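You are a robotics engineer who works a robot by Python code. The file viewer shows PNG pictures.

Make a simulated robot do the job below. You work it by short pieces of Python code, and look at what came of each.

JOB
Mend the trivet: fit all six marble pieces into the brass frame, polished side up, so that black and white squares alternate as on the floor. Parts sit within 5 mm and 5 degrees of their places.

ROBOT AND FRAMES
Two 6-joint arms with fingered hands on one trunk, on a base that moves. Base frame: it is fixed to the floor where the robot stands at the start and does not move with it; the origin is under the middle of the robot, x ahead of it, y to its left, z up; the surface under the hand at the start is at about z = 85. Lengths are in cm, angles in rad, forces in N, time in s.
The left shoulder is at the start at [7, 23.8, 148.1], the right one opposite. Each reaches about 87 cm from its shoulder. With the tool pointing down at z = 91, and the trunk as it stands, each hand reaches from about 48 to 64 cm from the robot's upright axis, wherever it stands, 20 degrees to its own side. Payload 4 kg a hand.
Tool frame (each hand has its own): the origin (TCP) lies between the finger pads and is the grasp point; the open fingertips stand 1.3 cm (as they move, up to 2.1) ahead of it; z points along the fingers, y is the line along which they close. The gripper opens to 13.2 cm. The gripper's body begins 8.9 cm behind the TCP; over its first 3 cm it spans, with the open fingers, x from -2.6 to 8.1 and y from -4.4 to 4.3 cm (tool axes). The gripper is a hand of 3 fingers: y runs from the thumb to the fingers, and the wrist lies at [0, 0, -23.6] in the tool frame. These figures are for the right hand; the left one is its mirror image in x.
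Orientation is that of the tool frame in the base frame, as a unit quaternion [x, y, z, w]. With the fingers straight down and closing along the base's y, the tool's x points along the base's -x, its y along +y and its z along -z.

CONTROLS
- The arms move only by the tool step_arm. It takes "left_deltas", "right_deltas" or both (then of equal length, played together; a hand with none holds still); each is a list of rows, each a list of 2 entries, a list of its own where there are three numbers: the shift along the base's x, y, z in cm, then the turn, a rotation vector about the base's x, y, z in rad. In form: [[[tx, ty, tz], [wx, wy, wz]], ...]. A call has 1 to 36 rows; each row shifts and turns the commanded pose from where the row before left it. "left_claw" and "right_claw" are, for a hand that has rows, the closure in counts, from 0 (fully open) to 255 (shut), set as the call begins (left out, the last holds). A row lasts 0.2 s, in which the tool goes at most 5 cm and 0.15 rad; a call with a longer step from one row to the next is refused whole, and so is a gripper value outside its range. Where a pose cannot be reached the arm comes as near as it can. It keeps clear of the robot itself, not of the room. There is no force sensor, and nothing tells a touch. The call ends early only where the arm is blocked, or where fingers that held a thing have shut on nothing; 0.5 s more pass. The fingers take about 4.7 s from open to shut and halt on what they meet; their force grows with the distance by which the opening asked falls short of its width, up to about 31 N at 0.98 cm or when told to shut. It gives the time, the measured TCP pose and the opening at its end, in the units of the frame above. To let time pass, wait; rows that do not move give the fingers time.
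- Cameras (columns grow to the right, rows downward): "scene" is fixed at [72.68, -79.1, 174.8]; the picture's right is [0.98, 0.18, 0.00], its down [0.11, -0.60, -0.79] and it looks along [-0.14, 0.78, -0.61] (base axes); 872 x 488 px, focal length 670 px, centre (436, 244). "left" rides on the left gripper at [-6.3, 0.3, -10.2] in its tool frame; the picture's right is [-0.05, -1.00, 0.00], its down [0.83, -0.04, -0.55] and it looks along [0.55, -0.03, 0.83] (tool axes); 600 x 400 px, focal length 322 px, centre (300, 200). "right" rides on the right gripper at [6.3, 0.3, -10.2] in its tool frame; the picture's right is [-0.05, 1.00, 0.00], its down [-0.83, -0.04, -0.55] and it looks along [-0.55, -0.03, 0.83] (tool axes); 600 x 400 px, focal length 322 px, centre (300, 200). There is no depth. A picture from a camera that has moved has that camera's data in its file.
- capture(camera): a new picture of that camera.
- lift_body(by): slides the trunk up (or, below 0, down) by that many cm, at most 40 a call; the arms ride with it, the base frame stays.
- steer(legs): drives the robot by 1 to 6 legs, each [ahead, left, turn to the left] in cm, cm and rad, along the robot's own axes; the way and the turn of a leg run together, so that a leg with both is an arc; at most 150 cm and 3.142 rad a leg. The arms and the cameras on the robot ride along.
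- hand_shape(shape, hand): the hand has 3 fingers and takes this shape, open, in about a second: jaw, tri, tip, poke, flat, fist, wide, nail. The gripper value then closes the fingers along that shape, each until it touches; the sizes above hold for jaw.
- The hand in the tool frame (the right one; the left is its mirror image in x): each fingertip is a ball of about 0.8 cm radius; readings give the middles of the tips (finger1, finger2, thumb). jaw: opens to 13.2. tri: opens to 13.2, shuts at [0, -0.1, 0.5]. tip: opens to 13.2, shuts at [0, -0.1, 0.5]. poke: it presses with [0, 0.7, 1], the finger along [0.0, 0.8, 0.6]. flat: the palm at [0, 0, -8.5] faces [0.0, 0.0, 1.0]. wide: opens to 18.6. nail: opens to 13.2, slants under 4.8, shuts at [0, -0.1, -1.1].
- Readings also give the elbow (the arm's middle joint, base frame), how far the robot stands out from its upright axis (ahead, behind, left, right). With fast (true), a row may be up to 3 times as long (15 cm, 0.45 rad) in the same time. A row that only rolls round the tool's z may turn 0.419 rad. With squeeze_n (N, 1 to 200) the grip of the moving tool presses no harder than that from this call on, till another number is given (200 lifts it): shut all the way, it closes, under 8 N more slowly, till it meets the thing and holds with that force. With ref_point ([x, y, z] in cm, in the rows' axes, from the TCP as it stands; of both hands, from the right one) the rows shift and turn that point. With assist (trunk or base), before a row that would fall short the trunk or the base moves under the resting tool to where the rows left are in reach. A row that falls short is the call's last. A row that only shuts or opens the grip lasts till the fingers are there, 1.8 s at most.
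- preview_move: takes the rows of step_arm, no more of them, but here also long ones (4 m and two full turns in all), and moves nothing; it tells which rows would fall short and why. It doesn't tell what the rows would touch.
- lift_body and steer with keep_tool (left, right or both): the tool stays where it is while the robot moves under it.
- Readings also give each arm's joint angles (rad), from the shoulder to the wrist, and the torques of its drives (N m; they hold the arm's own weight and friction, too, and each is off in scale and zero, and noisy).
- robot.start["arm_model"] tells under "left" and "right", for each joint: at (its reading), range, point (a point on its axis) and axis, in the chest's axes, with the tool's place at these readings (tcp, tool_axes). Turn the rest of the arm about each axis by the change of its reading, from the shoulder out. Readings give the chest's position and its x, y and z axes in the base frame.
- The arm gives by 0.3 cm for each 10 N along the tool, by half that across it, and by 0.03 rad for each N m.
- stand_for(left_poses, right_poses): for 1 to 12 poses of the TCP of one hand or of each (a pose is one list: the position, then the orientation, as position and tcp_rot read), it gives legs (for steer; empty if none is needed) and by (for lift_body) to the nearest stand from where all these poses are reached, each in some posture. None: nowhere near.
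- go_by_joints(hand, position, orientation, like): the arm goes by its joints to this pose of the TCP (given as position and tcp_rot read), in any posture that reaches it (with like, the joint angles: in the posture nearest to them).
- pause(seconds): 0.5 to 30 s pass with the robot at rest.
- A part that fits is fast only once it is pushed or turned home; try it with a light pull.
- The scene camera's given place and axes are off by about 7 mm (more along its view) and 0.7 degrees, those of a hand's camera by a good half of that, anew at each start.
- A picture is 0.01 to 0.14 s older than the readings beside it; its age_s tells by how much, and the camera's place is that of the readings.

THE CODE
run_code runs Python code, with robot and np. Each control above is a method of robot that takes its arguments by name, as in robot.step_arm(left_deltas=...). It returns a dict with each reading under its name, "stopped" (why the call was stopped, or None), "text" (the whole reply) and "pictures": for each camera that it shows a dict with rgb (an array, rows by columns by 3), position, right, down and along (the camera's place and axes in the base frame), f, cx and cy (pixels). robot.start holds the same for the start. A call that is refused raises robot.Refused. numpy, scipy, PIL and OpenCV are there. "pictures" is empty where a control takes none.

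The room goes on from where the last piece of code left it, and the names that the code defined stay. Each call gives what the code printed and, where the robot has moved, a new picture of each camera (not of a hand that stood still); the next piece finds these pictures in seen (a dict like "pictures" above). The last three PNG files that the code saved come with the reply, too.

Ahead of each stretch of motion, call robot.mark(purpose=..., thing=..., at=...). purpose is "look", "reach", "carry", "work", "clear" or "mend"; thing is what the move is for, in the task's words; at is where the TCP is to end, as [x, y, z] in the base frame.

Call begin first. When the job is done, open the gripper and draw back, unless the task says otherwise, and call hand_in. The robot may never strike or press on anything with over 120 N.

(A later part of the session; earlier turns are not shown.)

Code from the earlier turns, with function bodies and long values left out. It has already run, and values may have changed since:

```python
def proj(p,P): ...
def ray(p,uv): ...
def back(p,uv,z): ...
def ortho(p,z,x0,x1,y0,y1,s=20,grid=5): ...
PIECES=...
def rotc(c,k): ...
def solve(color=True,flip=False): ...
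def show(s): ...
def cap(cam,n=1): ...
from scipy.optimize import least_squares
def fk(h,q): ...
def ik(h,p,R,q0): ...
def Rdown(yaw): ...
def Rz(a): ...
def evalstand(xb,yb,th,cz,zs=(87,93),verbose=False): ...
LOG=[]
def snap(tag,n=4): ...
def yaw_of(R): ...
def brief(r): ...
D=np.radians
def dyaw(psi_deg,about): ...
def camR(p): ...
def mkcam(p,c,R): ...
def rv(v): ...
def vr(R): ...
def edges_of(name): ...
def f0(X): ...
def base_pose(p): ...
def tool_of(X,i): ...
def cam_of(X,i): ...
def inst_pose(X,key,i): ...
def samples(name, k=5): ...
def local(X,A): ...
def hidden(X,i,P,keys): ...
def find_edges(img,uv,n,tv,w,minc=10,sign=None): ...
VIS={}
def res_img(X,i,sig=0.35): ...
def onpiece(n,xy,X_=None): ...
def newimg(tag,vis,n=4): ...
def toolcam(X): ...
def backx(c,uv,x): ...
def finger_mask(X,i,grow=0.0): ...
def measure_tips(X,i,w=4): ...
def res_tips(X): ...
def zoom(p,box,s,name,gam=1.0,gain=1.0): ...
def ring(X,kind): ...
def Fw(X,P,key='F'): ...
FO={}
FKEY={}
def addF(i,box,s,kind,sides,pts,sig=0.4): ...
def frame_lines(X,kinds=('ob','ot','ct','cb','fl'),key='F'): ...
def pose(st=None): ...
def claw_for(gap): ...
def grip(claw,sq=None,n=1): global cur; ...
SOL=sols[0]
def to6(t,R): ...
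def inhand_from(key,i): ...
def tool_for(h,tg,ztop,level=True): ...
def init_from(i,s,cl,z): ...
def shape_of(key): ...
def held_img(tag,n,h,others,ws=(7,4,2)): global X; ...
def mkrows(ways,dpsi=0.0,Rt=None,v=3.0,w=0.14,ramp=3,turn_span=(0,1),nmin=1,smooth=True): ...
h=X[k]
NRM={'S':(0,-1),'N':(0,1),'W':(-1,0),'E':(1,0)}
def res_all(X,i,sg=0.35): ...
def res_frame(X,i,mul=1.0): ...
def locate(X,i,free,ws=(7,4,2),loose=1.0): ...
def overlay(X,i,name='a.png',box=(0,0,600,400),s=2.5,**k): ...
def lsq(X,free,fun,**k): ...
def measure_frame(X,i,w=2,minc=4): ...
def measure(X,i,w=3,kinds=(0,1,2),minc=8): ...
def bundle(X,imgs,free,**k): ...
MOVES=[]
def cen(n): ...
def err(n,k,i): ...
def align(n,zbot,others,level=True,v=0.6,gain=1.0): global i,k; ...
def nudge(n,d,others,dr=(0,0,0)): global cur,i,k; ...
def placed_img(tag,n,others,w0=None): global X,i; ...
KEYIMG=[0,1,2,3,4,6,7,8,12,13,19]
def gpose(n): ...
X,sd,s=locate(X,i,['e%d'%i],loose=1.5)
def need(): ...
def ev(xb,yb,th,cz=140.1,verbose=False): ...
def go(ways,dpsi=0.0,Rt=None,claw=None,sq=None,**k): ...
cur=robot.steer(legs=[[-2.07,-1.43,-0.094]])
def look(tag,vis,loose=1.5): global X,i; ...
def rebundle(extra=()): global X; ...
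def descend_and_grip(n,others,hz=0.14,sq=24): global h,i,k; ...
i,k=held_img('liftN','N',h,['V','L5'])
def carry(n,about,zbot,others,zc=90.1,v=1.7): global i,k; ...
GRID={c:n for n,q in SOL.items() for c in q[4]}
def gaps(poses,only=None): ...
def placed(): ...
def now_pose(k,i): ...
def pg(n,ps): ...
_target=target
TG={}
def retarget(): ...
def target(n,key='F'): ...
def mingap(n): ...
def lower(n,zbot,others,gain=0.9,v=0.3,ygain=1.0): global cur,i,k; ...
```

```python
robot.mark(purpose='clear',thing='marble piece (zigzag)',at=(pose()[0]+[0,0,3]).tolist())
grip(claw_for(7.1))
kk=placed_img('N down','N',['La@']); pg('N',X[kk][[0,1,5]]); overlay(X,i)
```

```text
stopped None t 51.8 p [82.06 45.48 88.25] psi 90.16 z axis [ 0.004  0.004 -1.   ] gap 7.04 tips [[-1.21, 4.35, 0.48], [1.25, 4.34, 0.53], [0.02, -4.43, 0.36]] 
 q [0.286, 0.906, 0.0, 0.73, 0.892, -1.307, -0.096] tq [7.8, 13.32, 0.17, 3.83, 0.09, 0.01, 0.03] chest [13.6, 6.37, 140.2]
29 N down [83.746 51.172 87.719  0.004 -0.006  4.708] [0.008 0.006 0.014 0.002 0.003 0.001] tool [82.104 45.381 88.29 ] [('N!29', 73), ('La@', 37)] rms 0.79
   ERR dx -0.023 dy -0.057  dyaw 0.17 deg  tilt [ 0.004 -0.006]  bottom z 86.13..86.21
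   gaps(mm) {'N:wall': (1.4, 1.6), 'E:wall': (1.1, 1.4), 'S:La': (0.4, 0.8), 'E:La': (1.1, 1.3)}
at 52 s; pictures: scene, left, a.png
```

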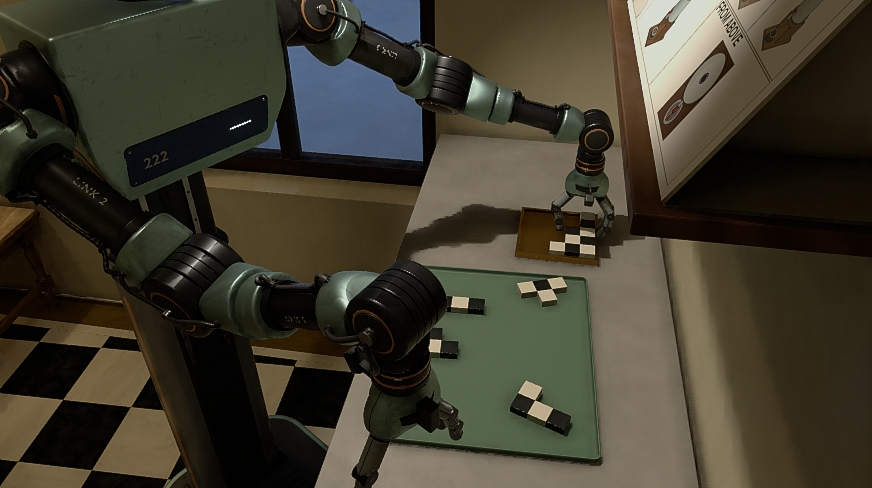

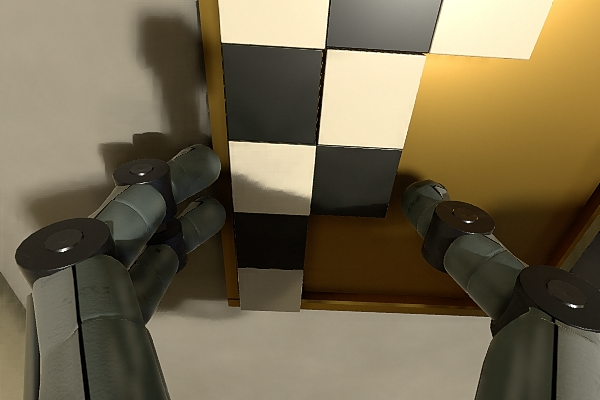

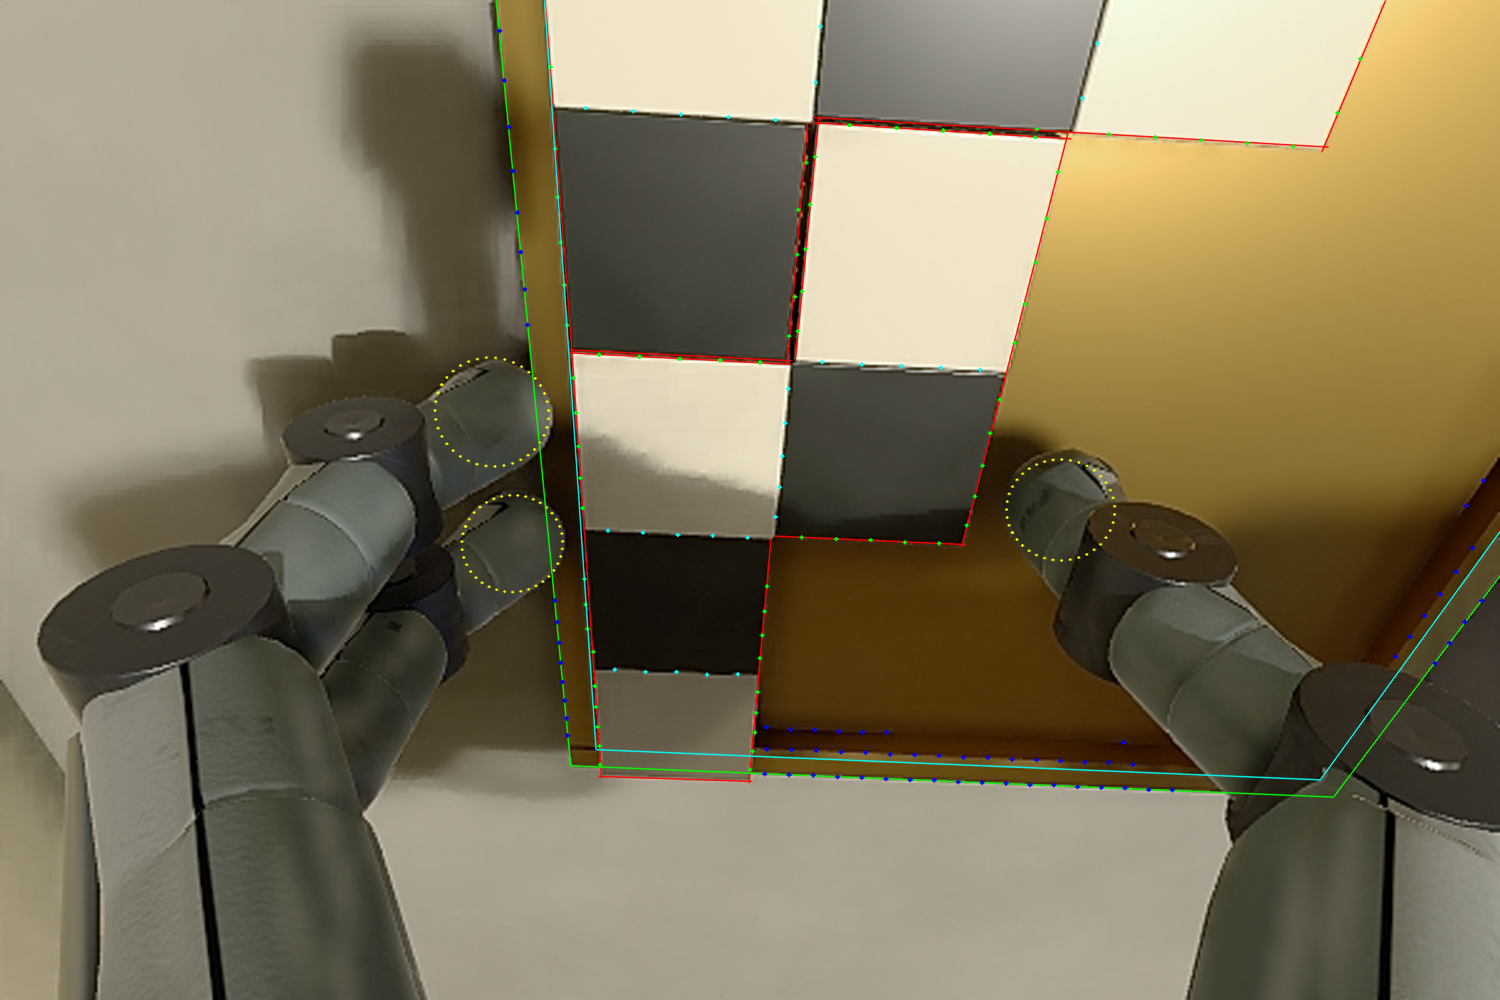

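```python
def settle(n,others):
    X[n+'@']=X[kk][[0,1,5]]; VIS[i]=[n+'@']+others; KEYIMG.append(i)
def fetch(n,about,label,gap):
    g,psi=gpose(n)
    robot.mark(purpose='reach',thing=label,at=[g[0],g[1],86.9])
    p0=pose()[0]; tt=np.array([g[0],g[1],88.9]); u=(tt-p0); u[2]=0; u/=np.linalg.norm(u)
    go([p0+[0,0,2.2],p0+u*5+[0,0,3.0],tt-u*3+[0,0,1.6],tt],dyaw(psi,about),Rdown(D(psi)),claw=claw_for(gap),v=3.3,turn_span=(0.06,0.99))
settle('N',['La@'])
# the fingers must stay open till they are above the piece just laid
go([pose()[0]+[0,0,1.6]],v=1.7)
g,psi=gpose('L5')
robot.mark(purpose='reach',thing='marble piece (long L)',at=[g[0],g[1],86.9])
p0=pose()[0]; tt=np.array([g[0],g[1],88.9]); u=(tt-p0); u[2]=0; u/=np.linalg.norm(u)
go([p0+u*4+[0,0,1.2],tt-u*3+[0,0,1.6],tt],dyaw(psi,-90),Rdown(D(psi)),claw=claw_for(4.2),v=3.3)
look('overL5',['L5','V','T']); print(g,psi)
overlay(X,i)
```

```text
1 rows
stopped None t 52.5 p [82.08 45.38 89.92] psi 90.16 z axis [ 0.003  0.006 -1.   ] gap 7.04 tips [[-1.21, 4.35, 0.48], [1.25, 4.34, 0.53], [0.02, -4.43, 0.36]] 
 q [0.241, 0.939, 0.0, 0.808, 0.93, -1.339, -0.052] tq [8.1, 13.42, 0.2, 3.24, -0.01, -0.07, -0.04] chest [13.66, 6.52, 140.16]
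14 rows
stopped None t 55.8 p [56.78 17.91 89.21] psi 3.21 z axis [ 0.  0. -1.] gap 4.18 tips [[-1.2, 2.85, 0.49], [1.2, 2.87, 0.47], [0.09, -3.0, 0.4]] 
 q [-0.361, 0.478, 0.0, 2.082, 0.449, -1.669, -0.733] tq [3.06, 4.41, 0.13, 5.51, 0.09, -0.1, -0.05] chest [13.5, 6.29, 140.21]
30 overL5 e [-0.006  0.003 -0.046 -0.001  0.001 -0.   ] tool [56.775 17.866 89.165] psi 3.22 [-0.002 -0.002 -1.   ] rms 0.67 [('L5', 87), ('V', 51), ('T', 43)]
[56.913 17.933] 3.1513502423125925
at 56 s; pictures: scene, left, a.png
```

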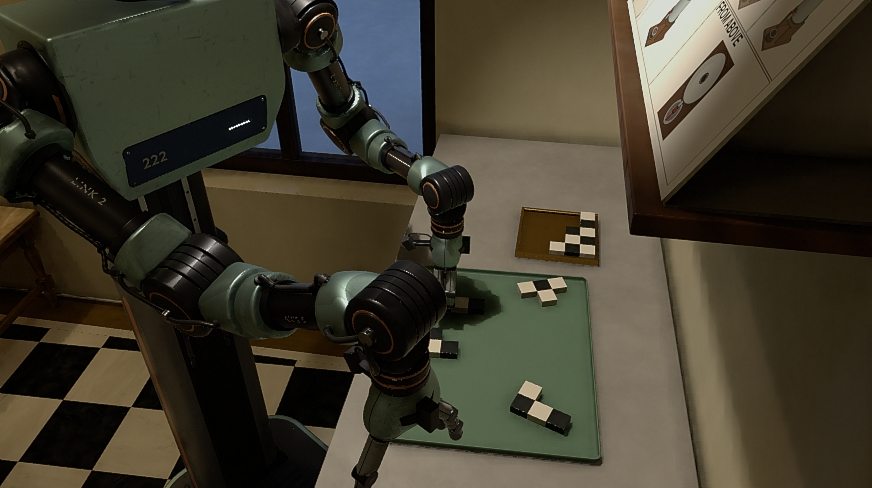

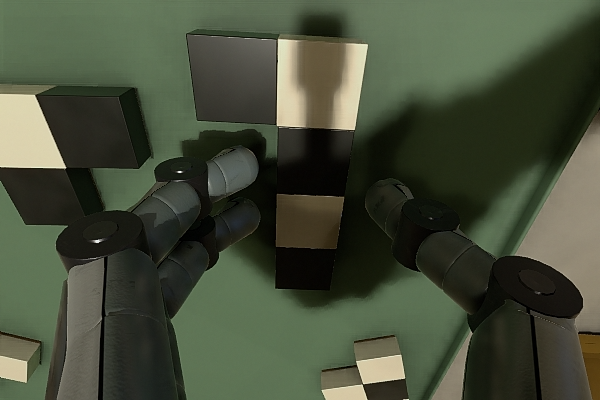

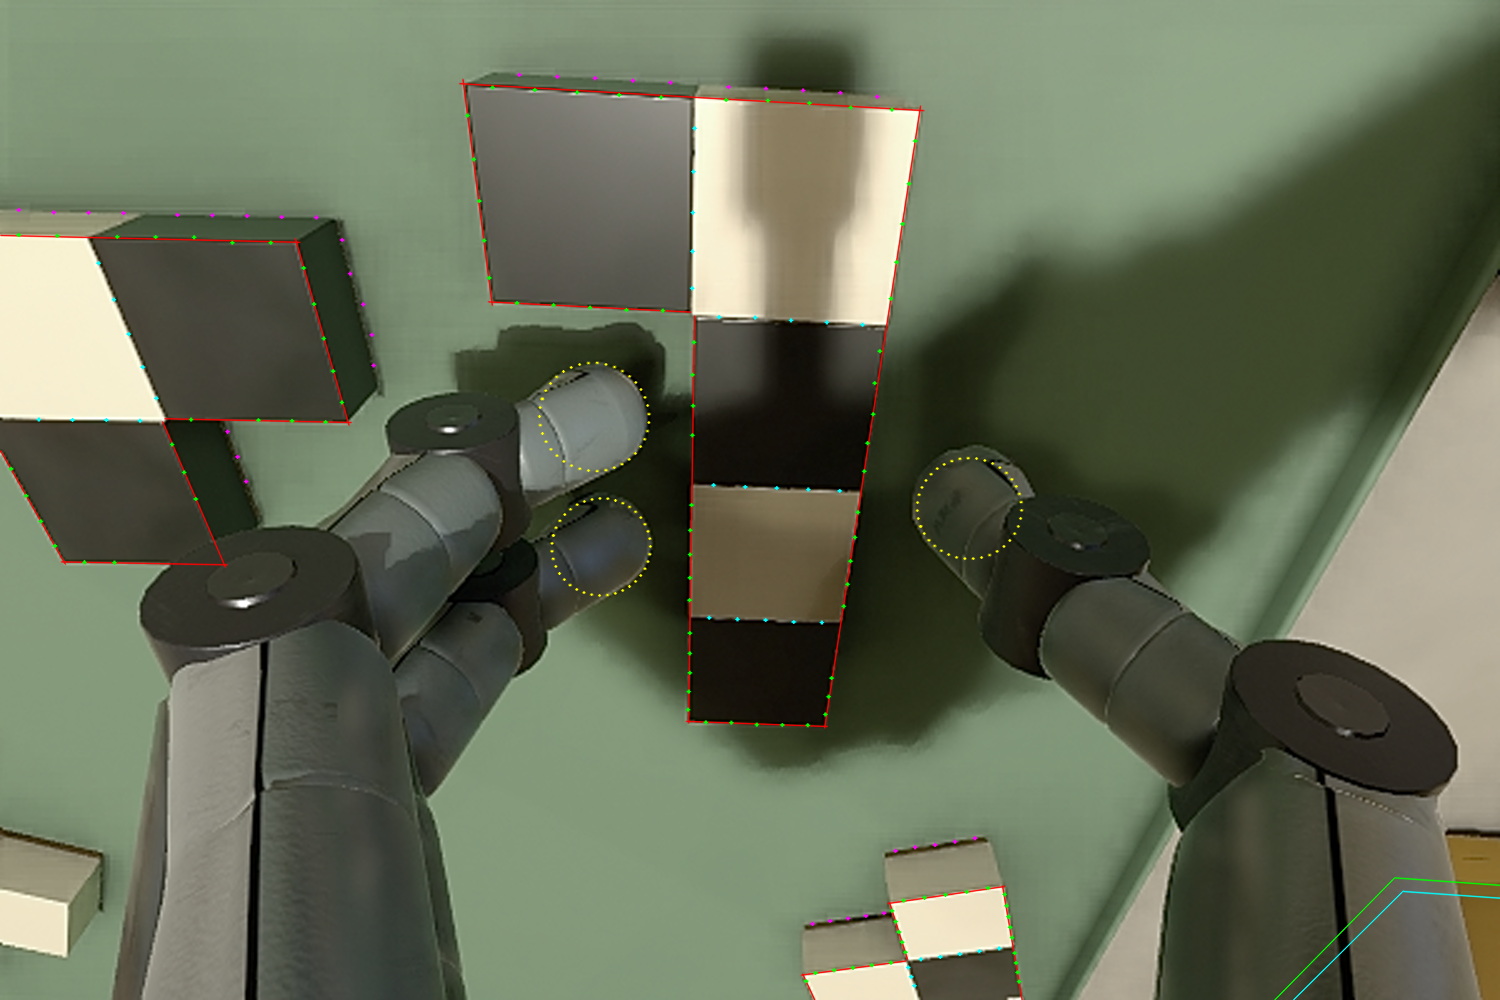

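```python
import io,contextlib
def quiet(f,*a,**k):
    with contextlib.redirect_stdout(io.StringIO()): return f(*a,**k)
KEYIMG.append(i); rebundle(); retarget(); pg('L5',target('L5'))
descend_and_grip('L5',['V','T'],hz=0.13)
t,R=tool_for(h,target('L5'),89.9,False)
robot.mark(purpose='carry',thing='marble piece (long L)',at=[t[0],t[1],88.25])
go([pose()[0]+[0,0,1.2]],v=0.62)
i,k=held_img('liftL5','L5',h,['V','T']); print(X[k]-h)
```

```text
m [-0.649  0.548  0.1    0.001  0.001  0.001] [0.017 0.017 0.049 0.001 0.001 0.001]
rb [0.802 0.834] [0.024 0.028]
pitch 3.2009 0.003
zt 87.0113 0.053
zf 87.7017 0.053
sh 0.058 0.001
shb 0.088 0.004
th 1.5211 0.008
bias 0.0652 0.015
F [77.347 44.901 -0.008] [0.031 0.028 0.001]
G [ 8.735  8.026  0.119 85.412 86.157 86.728 86.855] [0.011 0.015 0.013 0.062 0.056 0.056 0.055]
L5 [52.973 17.723  0.054] [0.023 0.026 0.001]
La [77.942  3.938  0.377] [0.023 0.021 0.001]
La#12 [ 2.865  0.041  0.156 -0.001  0.007  1.56 ] [0.019 0.019 0.051 0.004 0.003 0.002]
La#13 [ 2.862  0.036  0.157 -0.002  0.009  1.56 ] [0.019 0.019 0.051 0.004 0.003 0.001]
La.2 [77.896  7.097  0.302] [0.022 0.022 0.001]
La@ [83.725 38.442  1.571] [0.027 0.025 0.001]
Lb [73.229 -4.707 -0.353] [0.029 0.026 0.001]
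N [58.626  0.051  0.053] [0.028 0.027 0.001]
N#26 [ 5.845 -1.718  0.188  0.001  0.001  3.135] [0.019 0.021 0.051 0.003 0.002 0.001]
N@ [83.747 51.188  4.709] [0.038 0.032 0.001]
T [74.825 25.969  0.372] [0.018 0.017 0.001]
V [56.075  5.59   0.084] [0.026 0.026 0.002]
rms 0.5102218499922679
   gaps(mm) {'N:wall': (0.9, 0.9), 'W:wall': (0.6, 0.6), 'E:N': (0.8, 0.9)}
4 rows
stopped None t 56.9 p [57.04 18.01 86.81] psi 3.21 z axis [-0.002 -0.002 -1.   ] gap 4.18 tips [[-1.2, 2.85, 0.49], [1.2, 2.87, 0.47], [0.09, -3.0, 0.4]] 
 q [-0.354, 0.438, 0.0, 2.009, 0.412, -1.616, -0.782] tq [1.5, 3.88, 0.21, 5.62, -0.05, 0.01, -0.03] chest [13.48, 6.28, 140.21]
31 at L5 e [ 0.051 -0.077  0.029 -0.001  0.001 -0.   ] tool [57.026 17.919 86.866] psi 3.20 [-0.003 -0.003 -1.   ] rms 0.79 [('L5', 81), ('V', 36), ('T', 12)]
   grasp point in the tool [-0.108  0.025  0.132]
stopped None t 59.0 p [57.04 17.96 86.71] psi 3.21 z axis [-0.002 -0.002 -1.   ] gap 2.81 tips [[-1.25, 2.05, 0.54], [1.21, 2.09, 0.37], [-0.02, -2.16, 0.23]] 
 q [-0.353, 0.435, 0.0, 2.004, 0.41, -1.614, -0.785] tq [2.9, 4.11, 0.19, 5.22, 0.03, 0.2, -0.03] chest [13.43, 6.36, 140.13]
32 grip L5 in hand [-3.99   0.067  0.205 -0.001 -0.005 -0.004] +- [0.004 0.004 0.011 0.004 0.001 0.001] 
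   world [53.066 17.703 86.982 -0.004 -0.003  0.051] tool [57.053 17.857 86.765] n [('L5#32', 75), ('V', 35), ('T', 11)] rms 0.74
2 rows
stopped None t 59.9 p [57.02 17.98 87.71] psi 3.21 z axis [-0.002 -0.    -1.   ] gap 2.79 tips [[-1.16, 2.01, 0.56], [1.21, 2.09, 0.37], [-0.02, -2.16, 0.23]] 
 q [-0.354, 0.459, 0.0, 2.037, 0.431, -1.639, -0.761] tq [2.75, 4.89, 0.19, 6.67, 0.17, 0.09, 0.06] chest [13.62, 6.41, 140.12]
33 liftL5 in hand [-4.001  0.039  0.13   0.008 -0.022 -0.002] +- [0.004 0.004 0.011 0.004 0.001 0.001] 
   world [53.096 17.75  87.983  0.007 -0.018  0.054] tool [57.093 17.934 87.84 ] n [('L5#33', 79), ('V', 44), ('T', 24)] rms 0.77
[-0.011 -0.028 -0.075  0.008 -0.016  0.003]
at 60 s; pictures: scene, left
```

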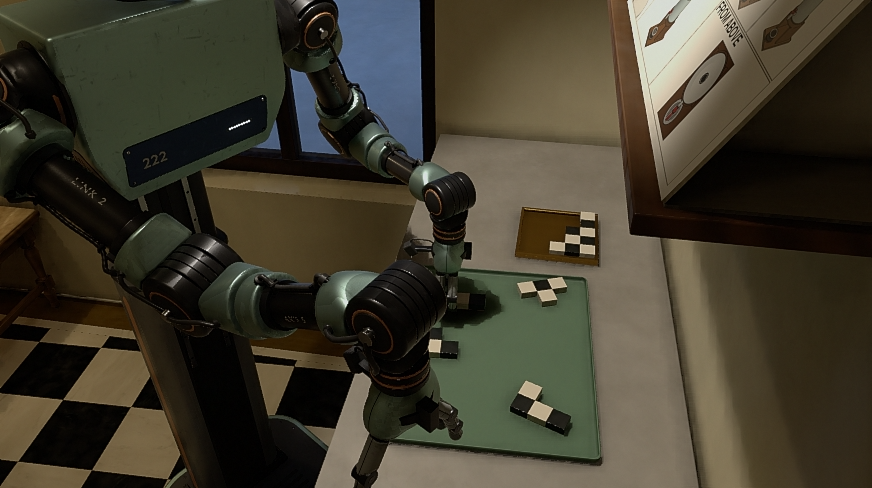

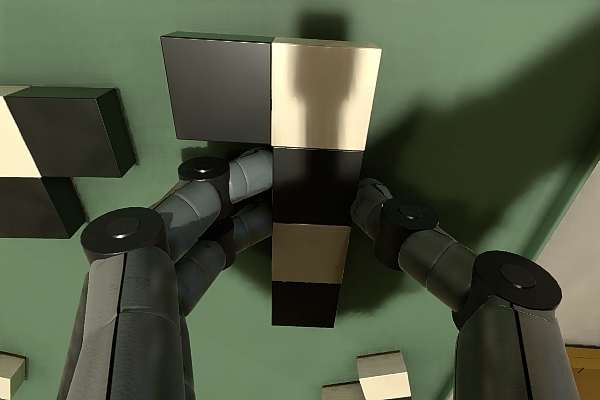

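```python
zoom(LOG[33],(160,120,480,290),4.5,'a.png',0.55,1.6); zoom(LOG[10],(160,120,480,290),4.5,'b.png',0.55,1.6); zoom(LOG[32],(160,120,480,290),4.5,'c.png',0.55,1.6)
h1=X[k].copy(); i,k=held_img('liftL5b','L5',h1,['V','T']); print(X[k]-h1)
```

```text
34 liftL5b in hand [-4.001  0.039  0.13   0.008 -0.022 -0.002] +- [0.004 0.004 0.011 0.004 0.001 0.001] 
   world [53.097 17.75  87.983  0.007 -0.018  0.054] tool [57.093 17.934 87.84 ] n [('L5#34', 79), ('V', 44), ('T', 24)] rms 0.77
[-0. -0.  0.  0.  0.  0.]
at 60 s; pictures: a.png, b.png, c.png
```

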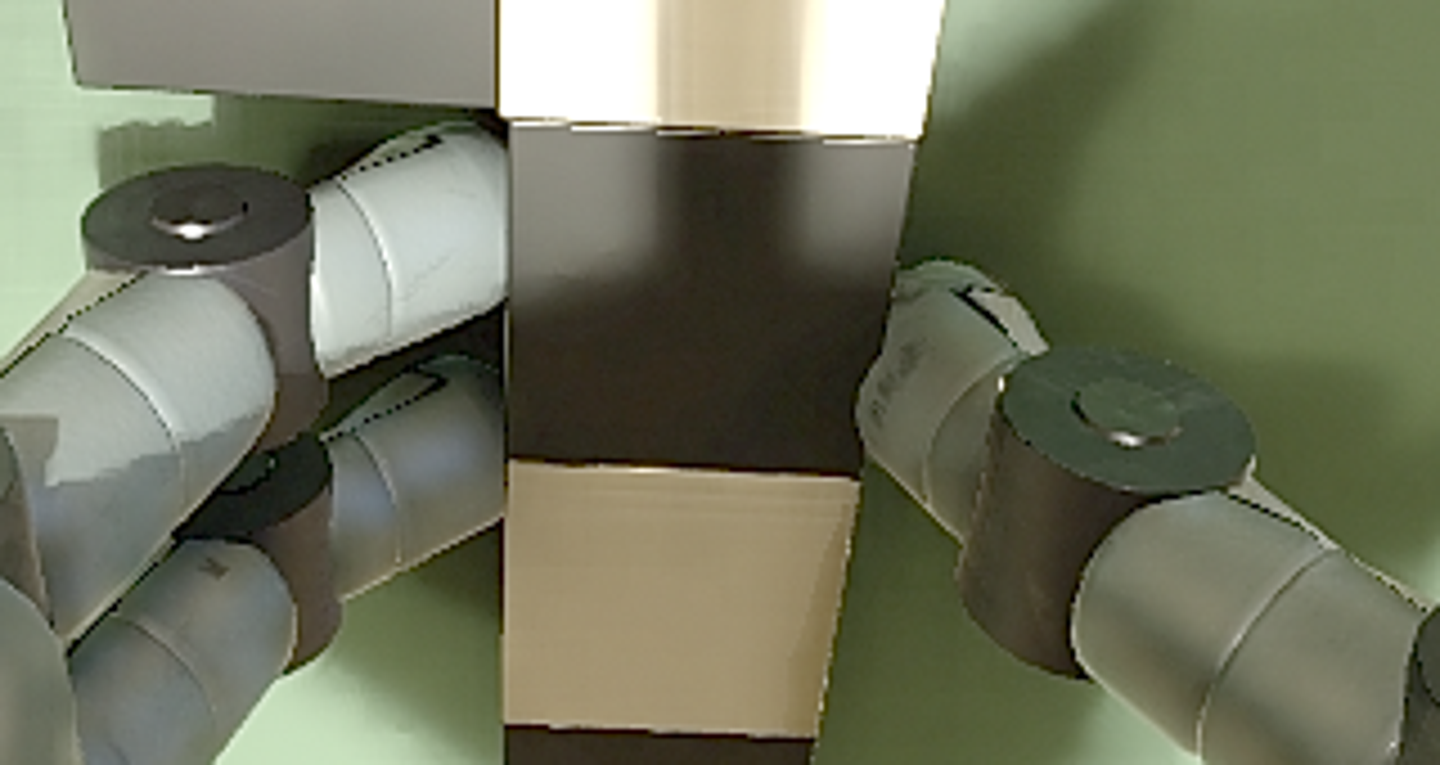

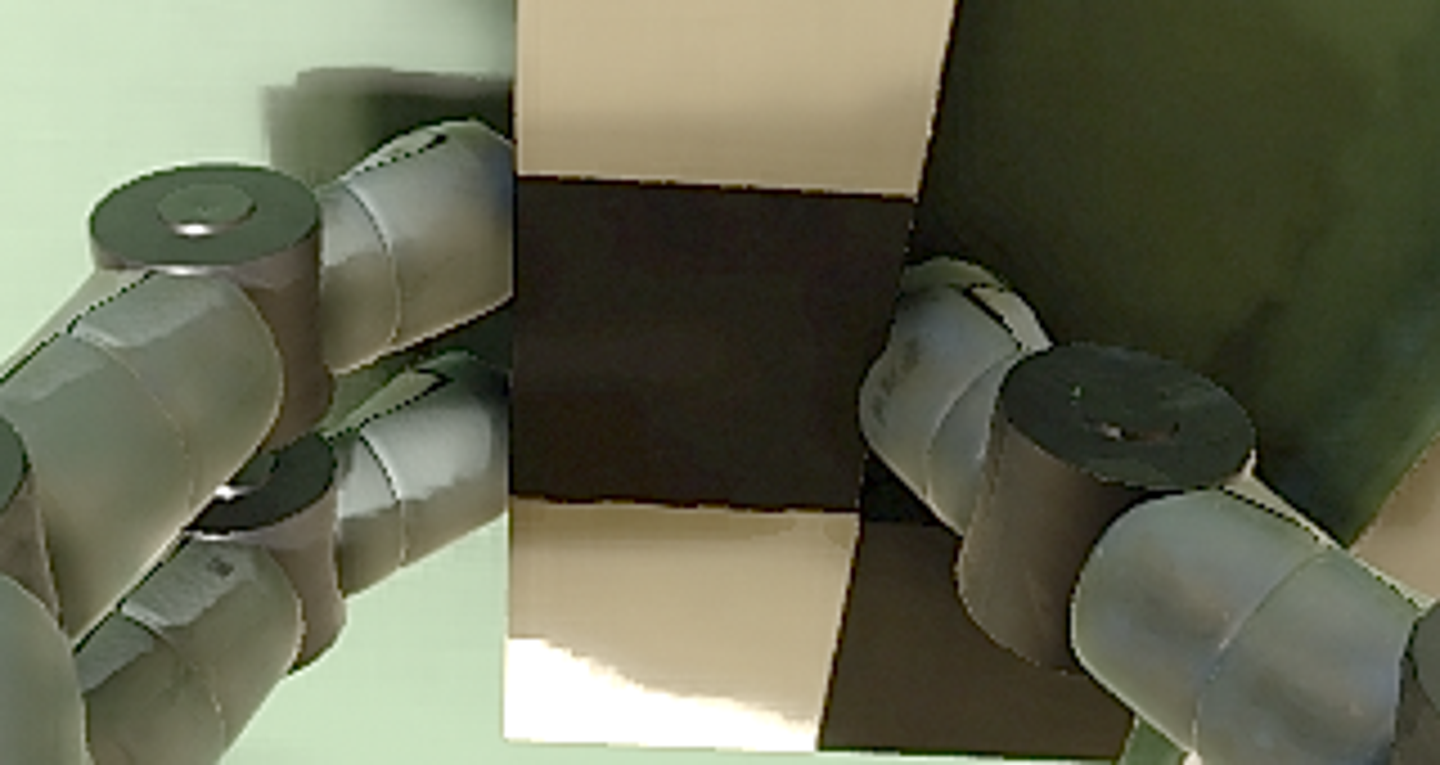

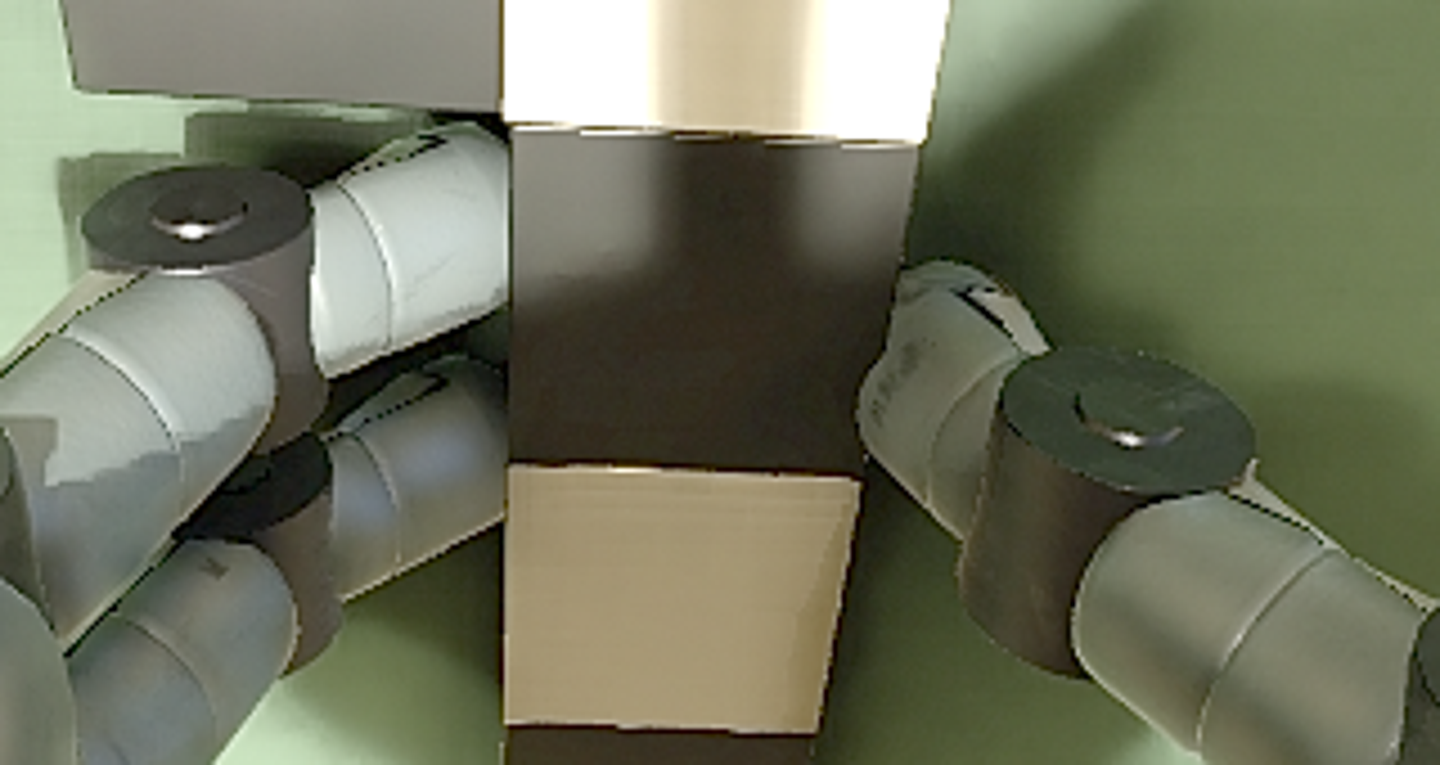

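```python
carry('L5',0,88.0,['La@','N@'],zc=89.9,v=1.6); pg('L5',now_pose(k,i))
overlay(X,i)
```

```text
27 rows
stopped None t 66.3 p [75.16 51.44 89.29] psi -0.80 z axis [-0.02  -0.004 -1.   ] gap 2.75 tips [[-1.16, 2.01, 0.56], [1.21, 2.09, 0.37], [-0.02, -2.16, 0.23]] 
 q [-0.232, 1.148, 0.0, 0.997, 1.34, -1.164, -1.607] tq [4.22, 15.87, 0.21, 1.37, 0.06, -0.03, 0.04] chest [13.72, 6.39, 140.12]
35 overF L5 in hand [-3.998  0.038  0.13   0.011 -0.022 -0.002] +- [0.004 0.004 0.012 0.004 0.001 0.001] 
   world [71.112 51.45  89.459  0.007 -0.001 -0.014] tool [75.106 51.362 89.243] n [('L5#35', 79), ('La@', 13), ('N@', 25)] rms 0.69
   slip [ 0.003 -0.001  0.     0.004 -0.001 -0.   ]
   ERR dx 0.136 dy 0.088  dyaw -0.36 deg  tilt [ 0.007 -0.001]  bottom z 87.90..87.96
   gaps(mm) {'N:wall': (-0.4, 0.4), 'W:wall': (1.7, 2.1), 'E:N': (-0.7, -0.3)}
at 66 s; pictures: scene, left, a.png
```

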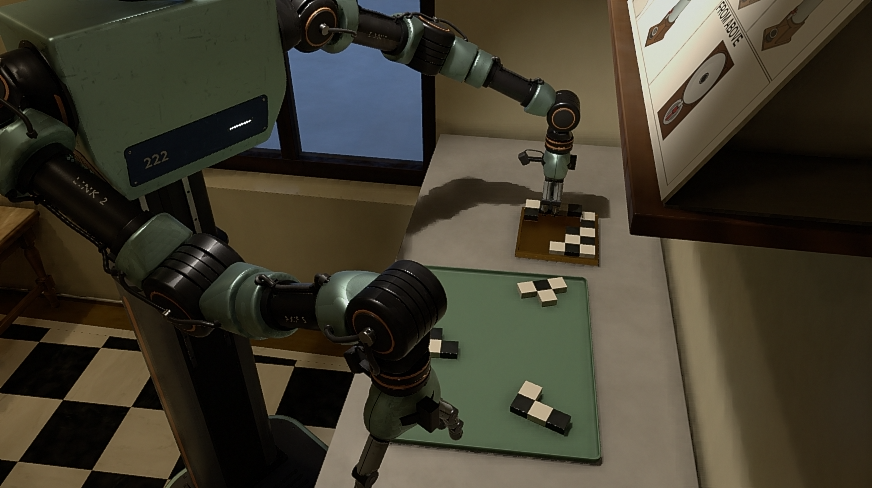

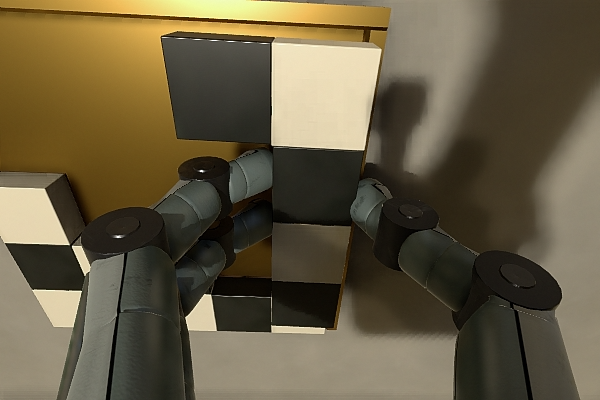

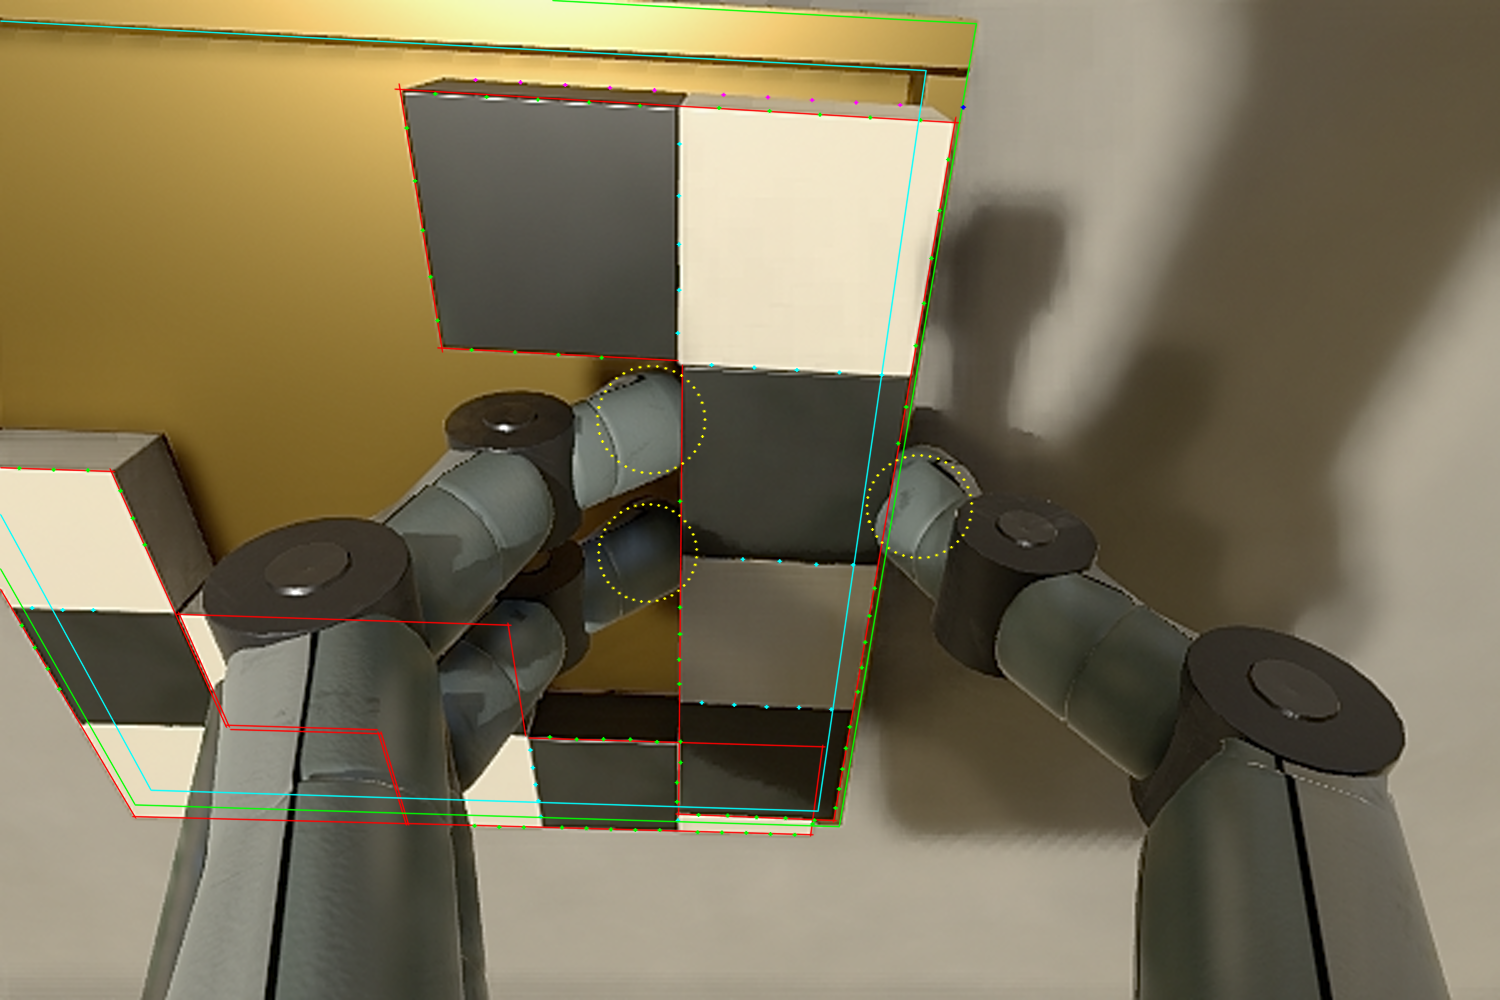

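```python
_mf=measure_frame
def measure_frame(X,i,w=2,minc=4):
    _mf(X,i,w,minc)
    c=cam_of(X,i); fm=finger_mask(X,i); key=FKEY.get(i,'F')
    for sd_ in 'SNWE':
        nw=rv([0,0,X[key][2]])@np.r_[NRM[sd_],0]
        def line(kind):
            h,z=ring(X,kind); u=np.linspace(-7.9,7.9,29)[:,None]; nn=np.array(NRM[sd_],float)
            return Fw(X,np.c_[nn*h+u*np.array([-nn[1],nn[0]]),np.full(len(u),z)],key)
        for kind,other in (('ob','ot'),('ct','cb')):
            P=line(kind); uv=proj(c,P); tv=proj(c,P+0.05*np.cross([0,0,1.],nw))-uv; tv/=np.linalg.norm(tv,axis=1)[:,None]; n=np.c_[-tv[:,1],tv[:,0]]
            n*=np.sign(((proj(c,P+.05*nw)-uv)*n).sum(1))[:,None]
            d=((proj(c,line(other))-uv)*n).sum(1)
            ok=((d<0.3)&(d>-6)) if kind=='ob' else (d<-2.2)&(np.abs((P-c['position'])@nw)<2.5)
            ok=ok&((P-c['position'])@c['along']>1)&(uv[:,0]>4)&(uv[:,0]<596)&(uv[:,1]>3)&(uv[:,1]<396)
            for o in (-.2,0,.2): ok&=~hidden(X,i,P+o*nw,VIS[i])
            for o in (-.2,.2): ok&=~hidden(X,i,P+o*np.cross([0,0,1.],nw),VIS[i])
            ii=np.clip(uv,0,[599,399]).astype(int); ok&=fm[ii[:,1],ii[:,0]]==0
            if not ok.any(): continue
            off,good=find_edges(LOG[i]['avg'],uv[ok],n[ok],tv[ok],w,8,np.full(ok.sum(),1 if kind=='ct' else 0))
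            if good.any(): FO[i].append((kind,sd_,(uv[ok]+off[:,None]*n[ok])[good],0.6))
X,sd,s=locate(X,i,['e%d'%i,k],ws=(4,3,2)); err('L5',k,i)
KEYIMG.append(i); rebundle(); retarget(); err('L5',k,i); pg('L5',now_pose(k,i)); pg('L5',target('L5'))
overlay(X,i,'a.png',(230,0,420,80),7.5); zoom(LOG[i],(230,0,420,80),7.5,'b.png')
```

```text
ERR dx 0.176 dy 0.077  dyaw -0.41 deg  tilt [ 0.006 -0.001]  bottom z 87.88..87.93
m [-0.646  0.545  0.098  0.001  0.     0.001] [0.017 0.017 0.049 0.    0.001 0.001]
rb [0.802 0.834] [0.024 0.028]
pitch 3.1999 0.003
zt 87.0148 0.052
zf 87.7101 0.053
sh 0.0575 0.001
shb 0.0836 0.004
th 1.5162 0.008
bias 0.0648 0.015
F [77.347 44.914 -0.008] [0.028 0.025 0.001]
G [ 8.746  8.037  0.125 85.411 86.145 86.716 86.843] [0.009 0.013 0.011 0.061 0.055 0.055 0.054]
L5 [52.976 17.72   0.054] [0.023 0.025 0.001]
L5#35 [-3.998  0.039  0.131  0.011 -0.022 -0.002] [0.017 0.016 0.051 0.004 0.001 0.001]
La [77.941  3.939  0.377] [0.023 0.021 0.001]
La#12 [ 2.864  0.042  0.157 -0.002  0.007  1.56 ] [0.019 0.019 0.051 0.004 0.003 0.001]
La#13 [ 2.861  0.037  0.158 -0.002  0.008  1.56 ] [0.019 0.019 0.051 0.004 0.003 0.001]
La.2 [77.896  7.096  0.302] [0.022 0.022 0.001]
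La@ [83.727 38.441  1.57 ] [0.024 0.023 0.001]
Lb [73.228 -4.705 -0.353] [0.029 0.026 0.001]
N [58.628  0.051  0.053] [0.027 0.026 0.001]
N#26 [ 5.842 -1.718  0.189  0.     0.001  3.135] [0.019 0.02  0.051 0.003 0.002 0.001]
N@ [83.757 51.181  4.708] [0.034 0.029 0.001]
T [74.825 25.967  0.372] [0.017 0.017 0.001]
V [56.077  5.588  0.085] [0.025 0.025 0.002]
rms 0.5171502686576659
   ERR dx 0.161 dy 0.071  dyaw -0.38 deg  tilt [ 0.007 -0.001]  bottom z 87.92..87.97
   gaps(mm) {'N:wall': (-0.2, 0.7), 'W:wall': (2.0, 2.4), 'E:N': (-0.8, -0.5)}
   gaps(mm) {'N:wall': (0.9, 1.0), 'W:wall': (0.7, 0.7), 'E:N': (0.9, 1.1)}
at 66 s; pictures: a.png, b.png
```

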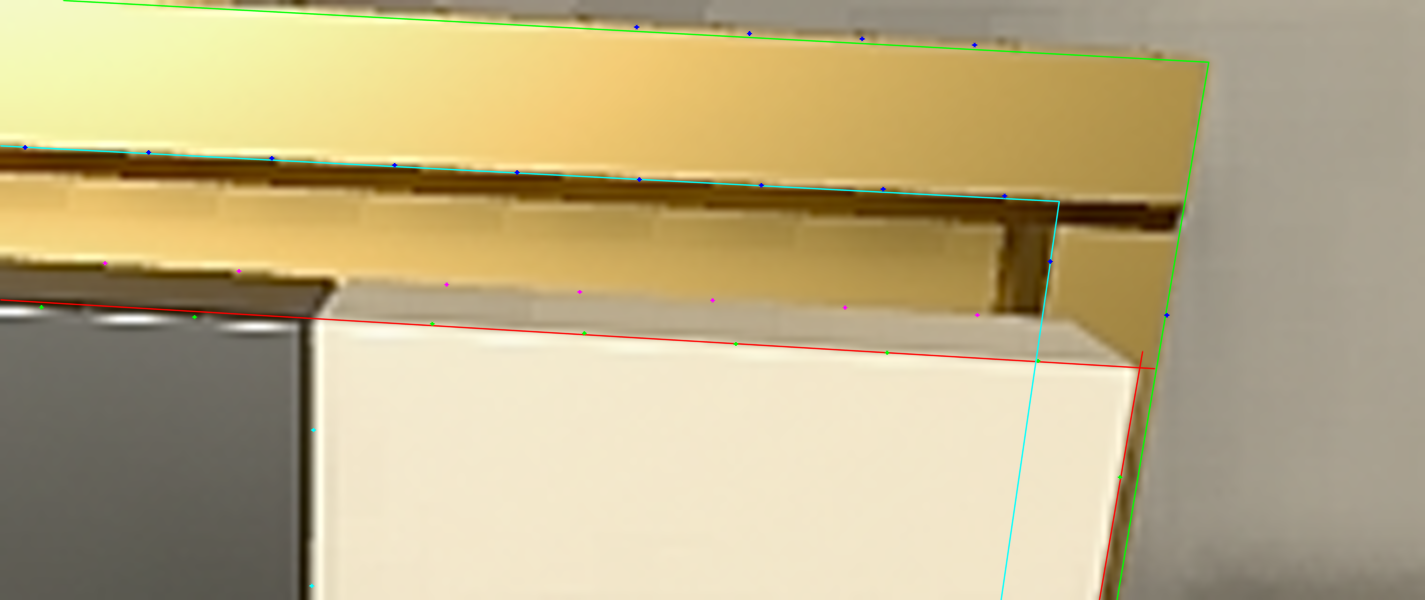

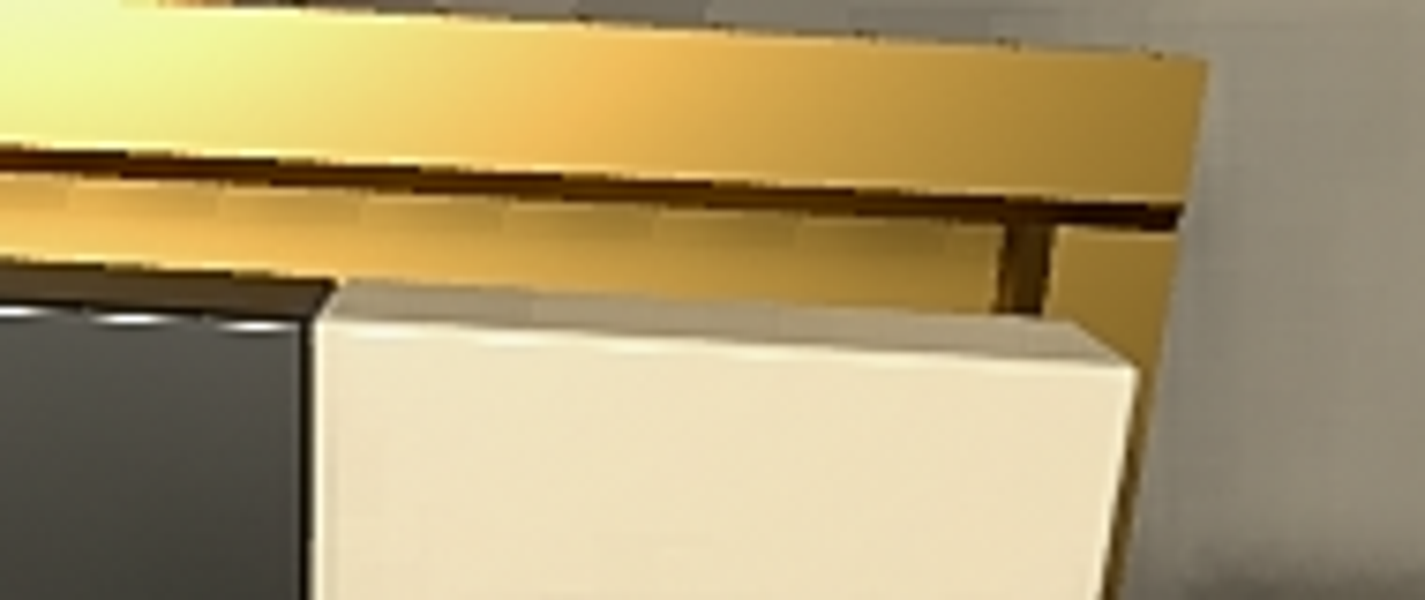

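```python
def lower(n,zbot,others,gain=1.0,v=0.35,ygain=0.7,first=0.08,extra=(0,0)):
    global i,k,cur
    t,R=inst_pose(X,k,i); tg=target(n); c=t+R@np.r_[cen(n),-X['th']]
    d=np.r_[tg[:2]+extra,zbot]+Rz(tg[2])@np.r_[cen(n),0]-c; d[:2]*=gain; da=-ygain*((yaw_of(R)-tg[2]+np.pi)%(2*np.pi)-np.pi)
    p0,R0_=pose(); d-=np.cross([0,0,da],c-p0)
    z1=max(d[2],-first); m=int(np.ceil(abs(d[2]-z1)/v))
    rows=[[[float(d[0]),float(d[1]),float(z1)],[0,0,float(da)]]]+[[[0,0,float((d[2]-z1)/m)],[0,0,0]] for j in range(m)]
    cur=robot.step_arm(left_deltas=rows); brief(cur)
    i,k=held_img('lower '+n,n,X[k],others,ws=(4,2.5,2)); p1,R1=pose()
    MOVES.append((d,p1-p0,np.array([0,0,da]),vr(R1@R0_.T))); print('   asked',MOVES[-1][0],MOVES[-1][2],'got',MOVES[-1][1],MOVES[-1][3])
    r_=err(n,k,i); pg(n,now_pose(k,i)); return r_
e,da=lower('L5',87.1,['La@','N@'],extra=(-0.02,0))
```

```text
stopped None t 67.5 p [74.88 51.1  88.42] psi -0.35 z axis [-0.02  -0.004 -1.   ] gap 2.75 tips [[-1.16, 2.01, 0.56], [1.21, 2.09, 0.37], [-0.02, -2.16, 0.23]] 
 q [-0.22, 1.124, 0.0, 0.99, 1.316, -1.162, -1.599] tq [4.8, 15.37, 0.15, 1.17, -0.03, -0.06, -0.05] chest [13.71, 6.38, 140.12]
36 lower L5 in hand [-3.998  0.039  0.131  0.011 -0.022 -0.002] +- [0.004 0.004 0.012 0.004 0.001 0.001] 
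   world [70.812 51.113 88.643  0.007  0.001 -0.005] tool [74.806 51.063 88.419] n [('L5#36', 78), ('La@', 11), ('N@', 31)] rms 0.75
   asked [-0.184 -0.07  -0.847] [0.    0.    0.005] got [-0.326 -0.299 -0.828] [0.001 0.002 0.011]
   ERR dx -0.161 dy -0.230  dyaw 0.23 deg  tilt [0.007 0.001]  bottom z 87.09..87.14
   gaps(mm) {'N:wall': (3.0, 3.5), 'W:wall': (-1.0, -0.8), 'E:N': (2.6, 2.6)}
at 68 s; pictures: scene, left
```

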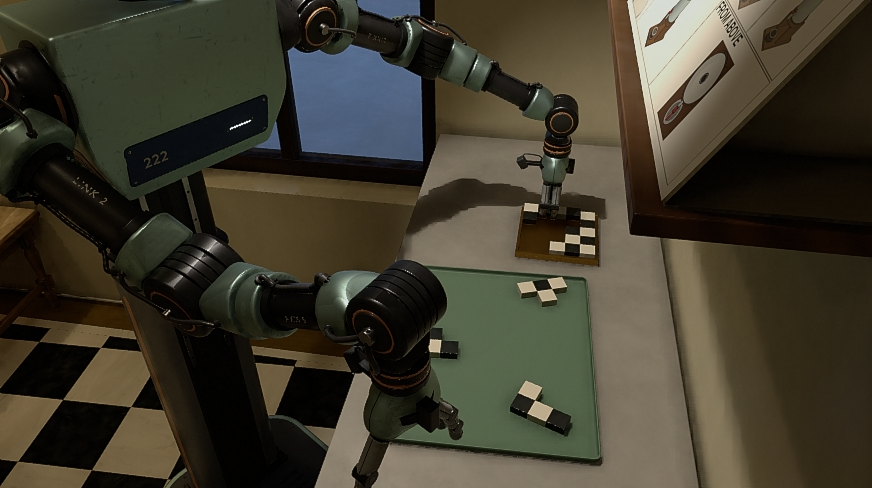

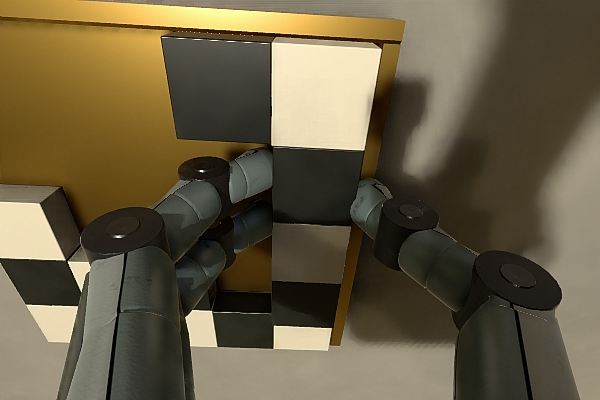

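```python
e,da=lower('L5',87.0,['La@','N@'],gain=0.7,ygain=0.0,first=0.15)
```

```text
stopped None t 68.0 p [74.93 51.17 88.27] psi -0.35 z axis [-0.02  -0.006 -1.   ] gap 2.75 tips [[-1.16, 2.01, 0.56], [1.21, 2.09, 0.37], [-0.02, -2.16, 0.23]] 
 q [-0.206, 1.115, 0.0, 0.974, 1.307, -1.166, -1.611] tq [4.43, 15.69, 0.15, 1.43, 0.03, -0.01, 0.0] chest [13.72, 6.38, 140.12]
37 lower L5 in hand [-3.999  0.039  0.131  0.012 -0.022 -0.002] +- [0.004 0.004 0.012 0.004 0.001 0.001] 
   world [70.893 51.229 88.459  0.006 -0.    -0.005] tool [74.888 51.176 88.238] n [('L5#37', 79), ('La@', 10), ('N@', 30)] rms 0.71
   asked [ 0.113  0.161 -0.118] [ 0.  0. -0.] got [ 0.082  0.114 -0.181] [-0.001 -0.001 -0.001]
   ERR dx -0.078 dy -0.118  dyaw 0.20 deg  tilt [ 0.006 -0.   ]  bottom z 86.91..86.95
   gaps(mm) {'N:wall': (1.9, 2.3), 'W:wall': (-0.2, 0.0), 'E:N': (1.8, 1.8)}
at 68 s; pictures: scene
```

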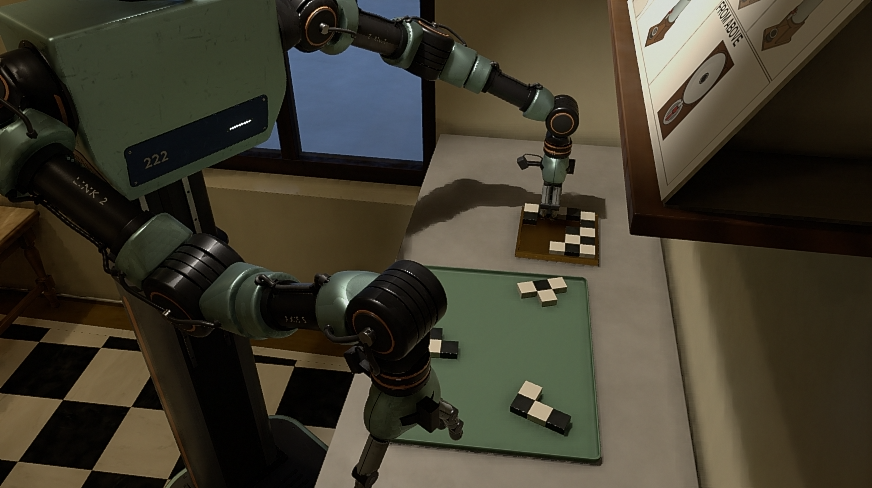

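```python
e,da=nudge('L5',[0.06,0.16,0.03],['La@','N@']); pg('L5',now_pose(k,i))
if abs(e[0])<0.06 and -0.03<e[1]<0.1:
    robot.mark(purpose='clear',thing='marble piece (long L)',at=(pose()[0]+[0,0,3]).tolist())
    grip(claw_for(4.1))
    kk=placed_img('L5 down','L5',['La@','N@']); pg('L5',X[kk][[0,1,5]]); overlay(X,i)
```

```text
stopped None t 68.5 p [75.06 51.33 88.2 ] psi -0.35 z axis [-0.02  -0.004 -1.   ] gap 2.75 tips [[-1.16, 2.01, 0.56], [1.21, 2.09, 0.37], [-0.02, -2.16, 0.23]] 
 q [-0.201, 1.115, 0.0, 0.965, 1.307, -1.168, -1.62] tq [3.99, 16.03, 0.22, 1.13, 0.13, 0.03, -0.03] chest [13.72, 6.38, 140.12]
38 nudge L5 in hand [-3.998  0.038  0.13   0.011 -0.022 -0.001] +- [0.004 0.004 0.012 0.004 0.001 0.001] 
   world [70.968 51.45  88.488  0.006  0.    -0.005] tool [74.962 51.396 88.269] n [('L5#38', 80), ('La@', 9), ('N@', 30)] rms 0.65
   asked [0.06 0.16 0.03] [0 0 0] got [0.074 0.22  0.03 ] [ 0.     0.    -0.001]
   ERR dx -0.003 dy 0.104  dyaw 0.20 deg  tilt [0.006 0.   ]  bottom z 86.94..86.98
   gaps(mm) {'N:wall': (-0.3, 0.1), 'W:wall': (0.6, 0.8), 'E:N': (1.0, 1.1)}
at 69 s; pictures: scene
```

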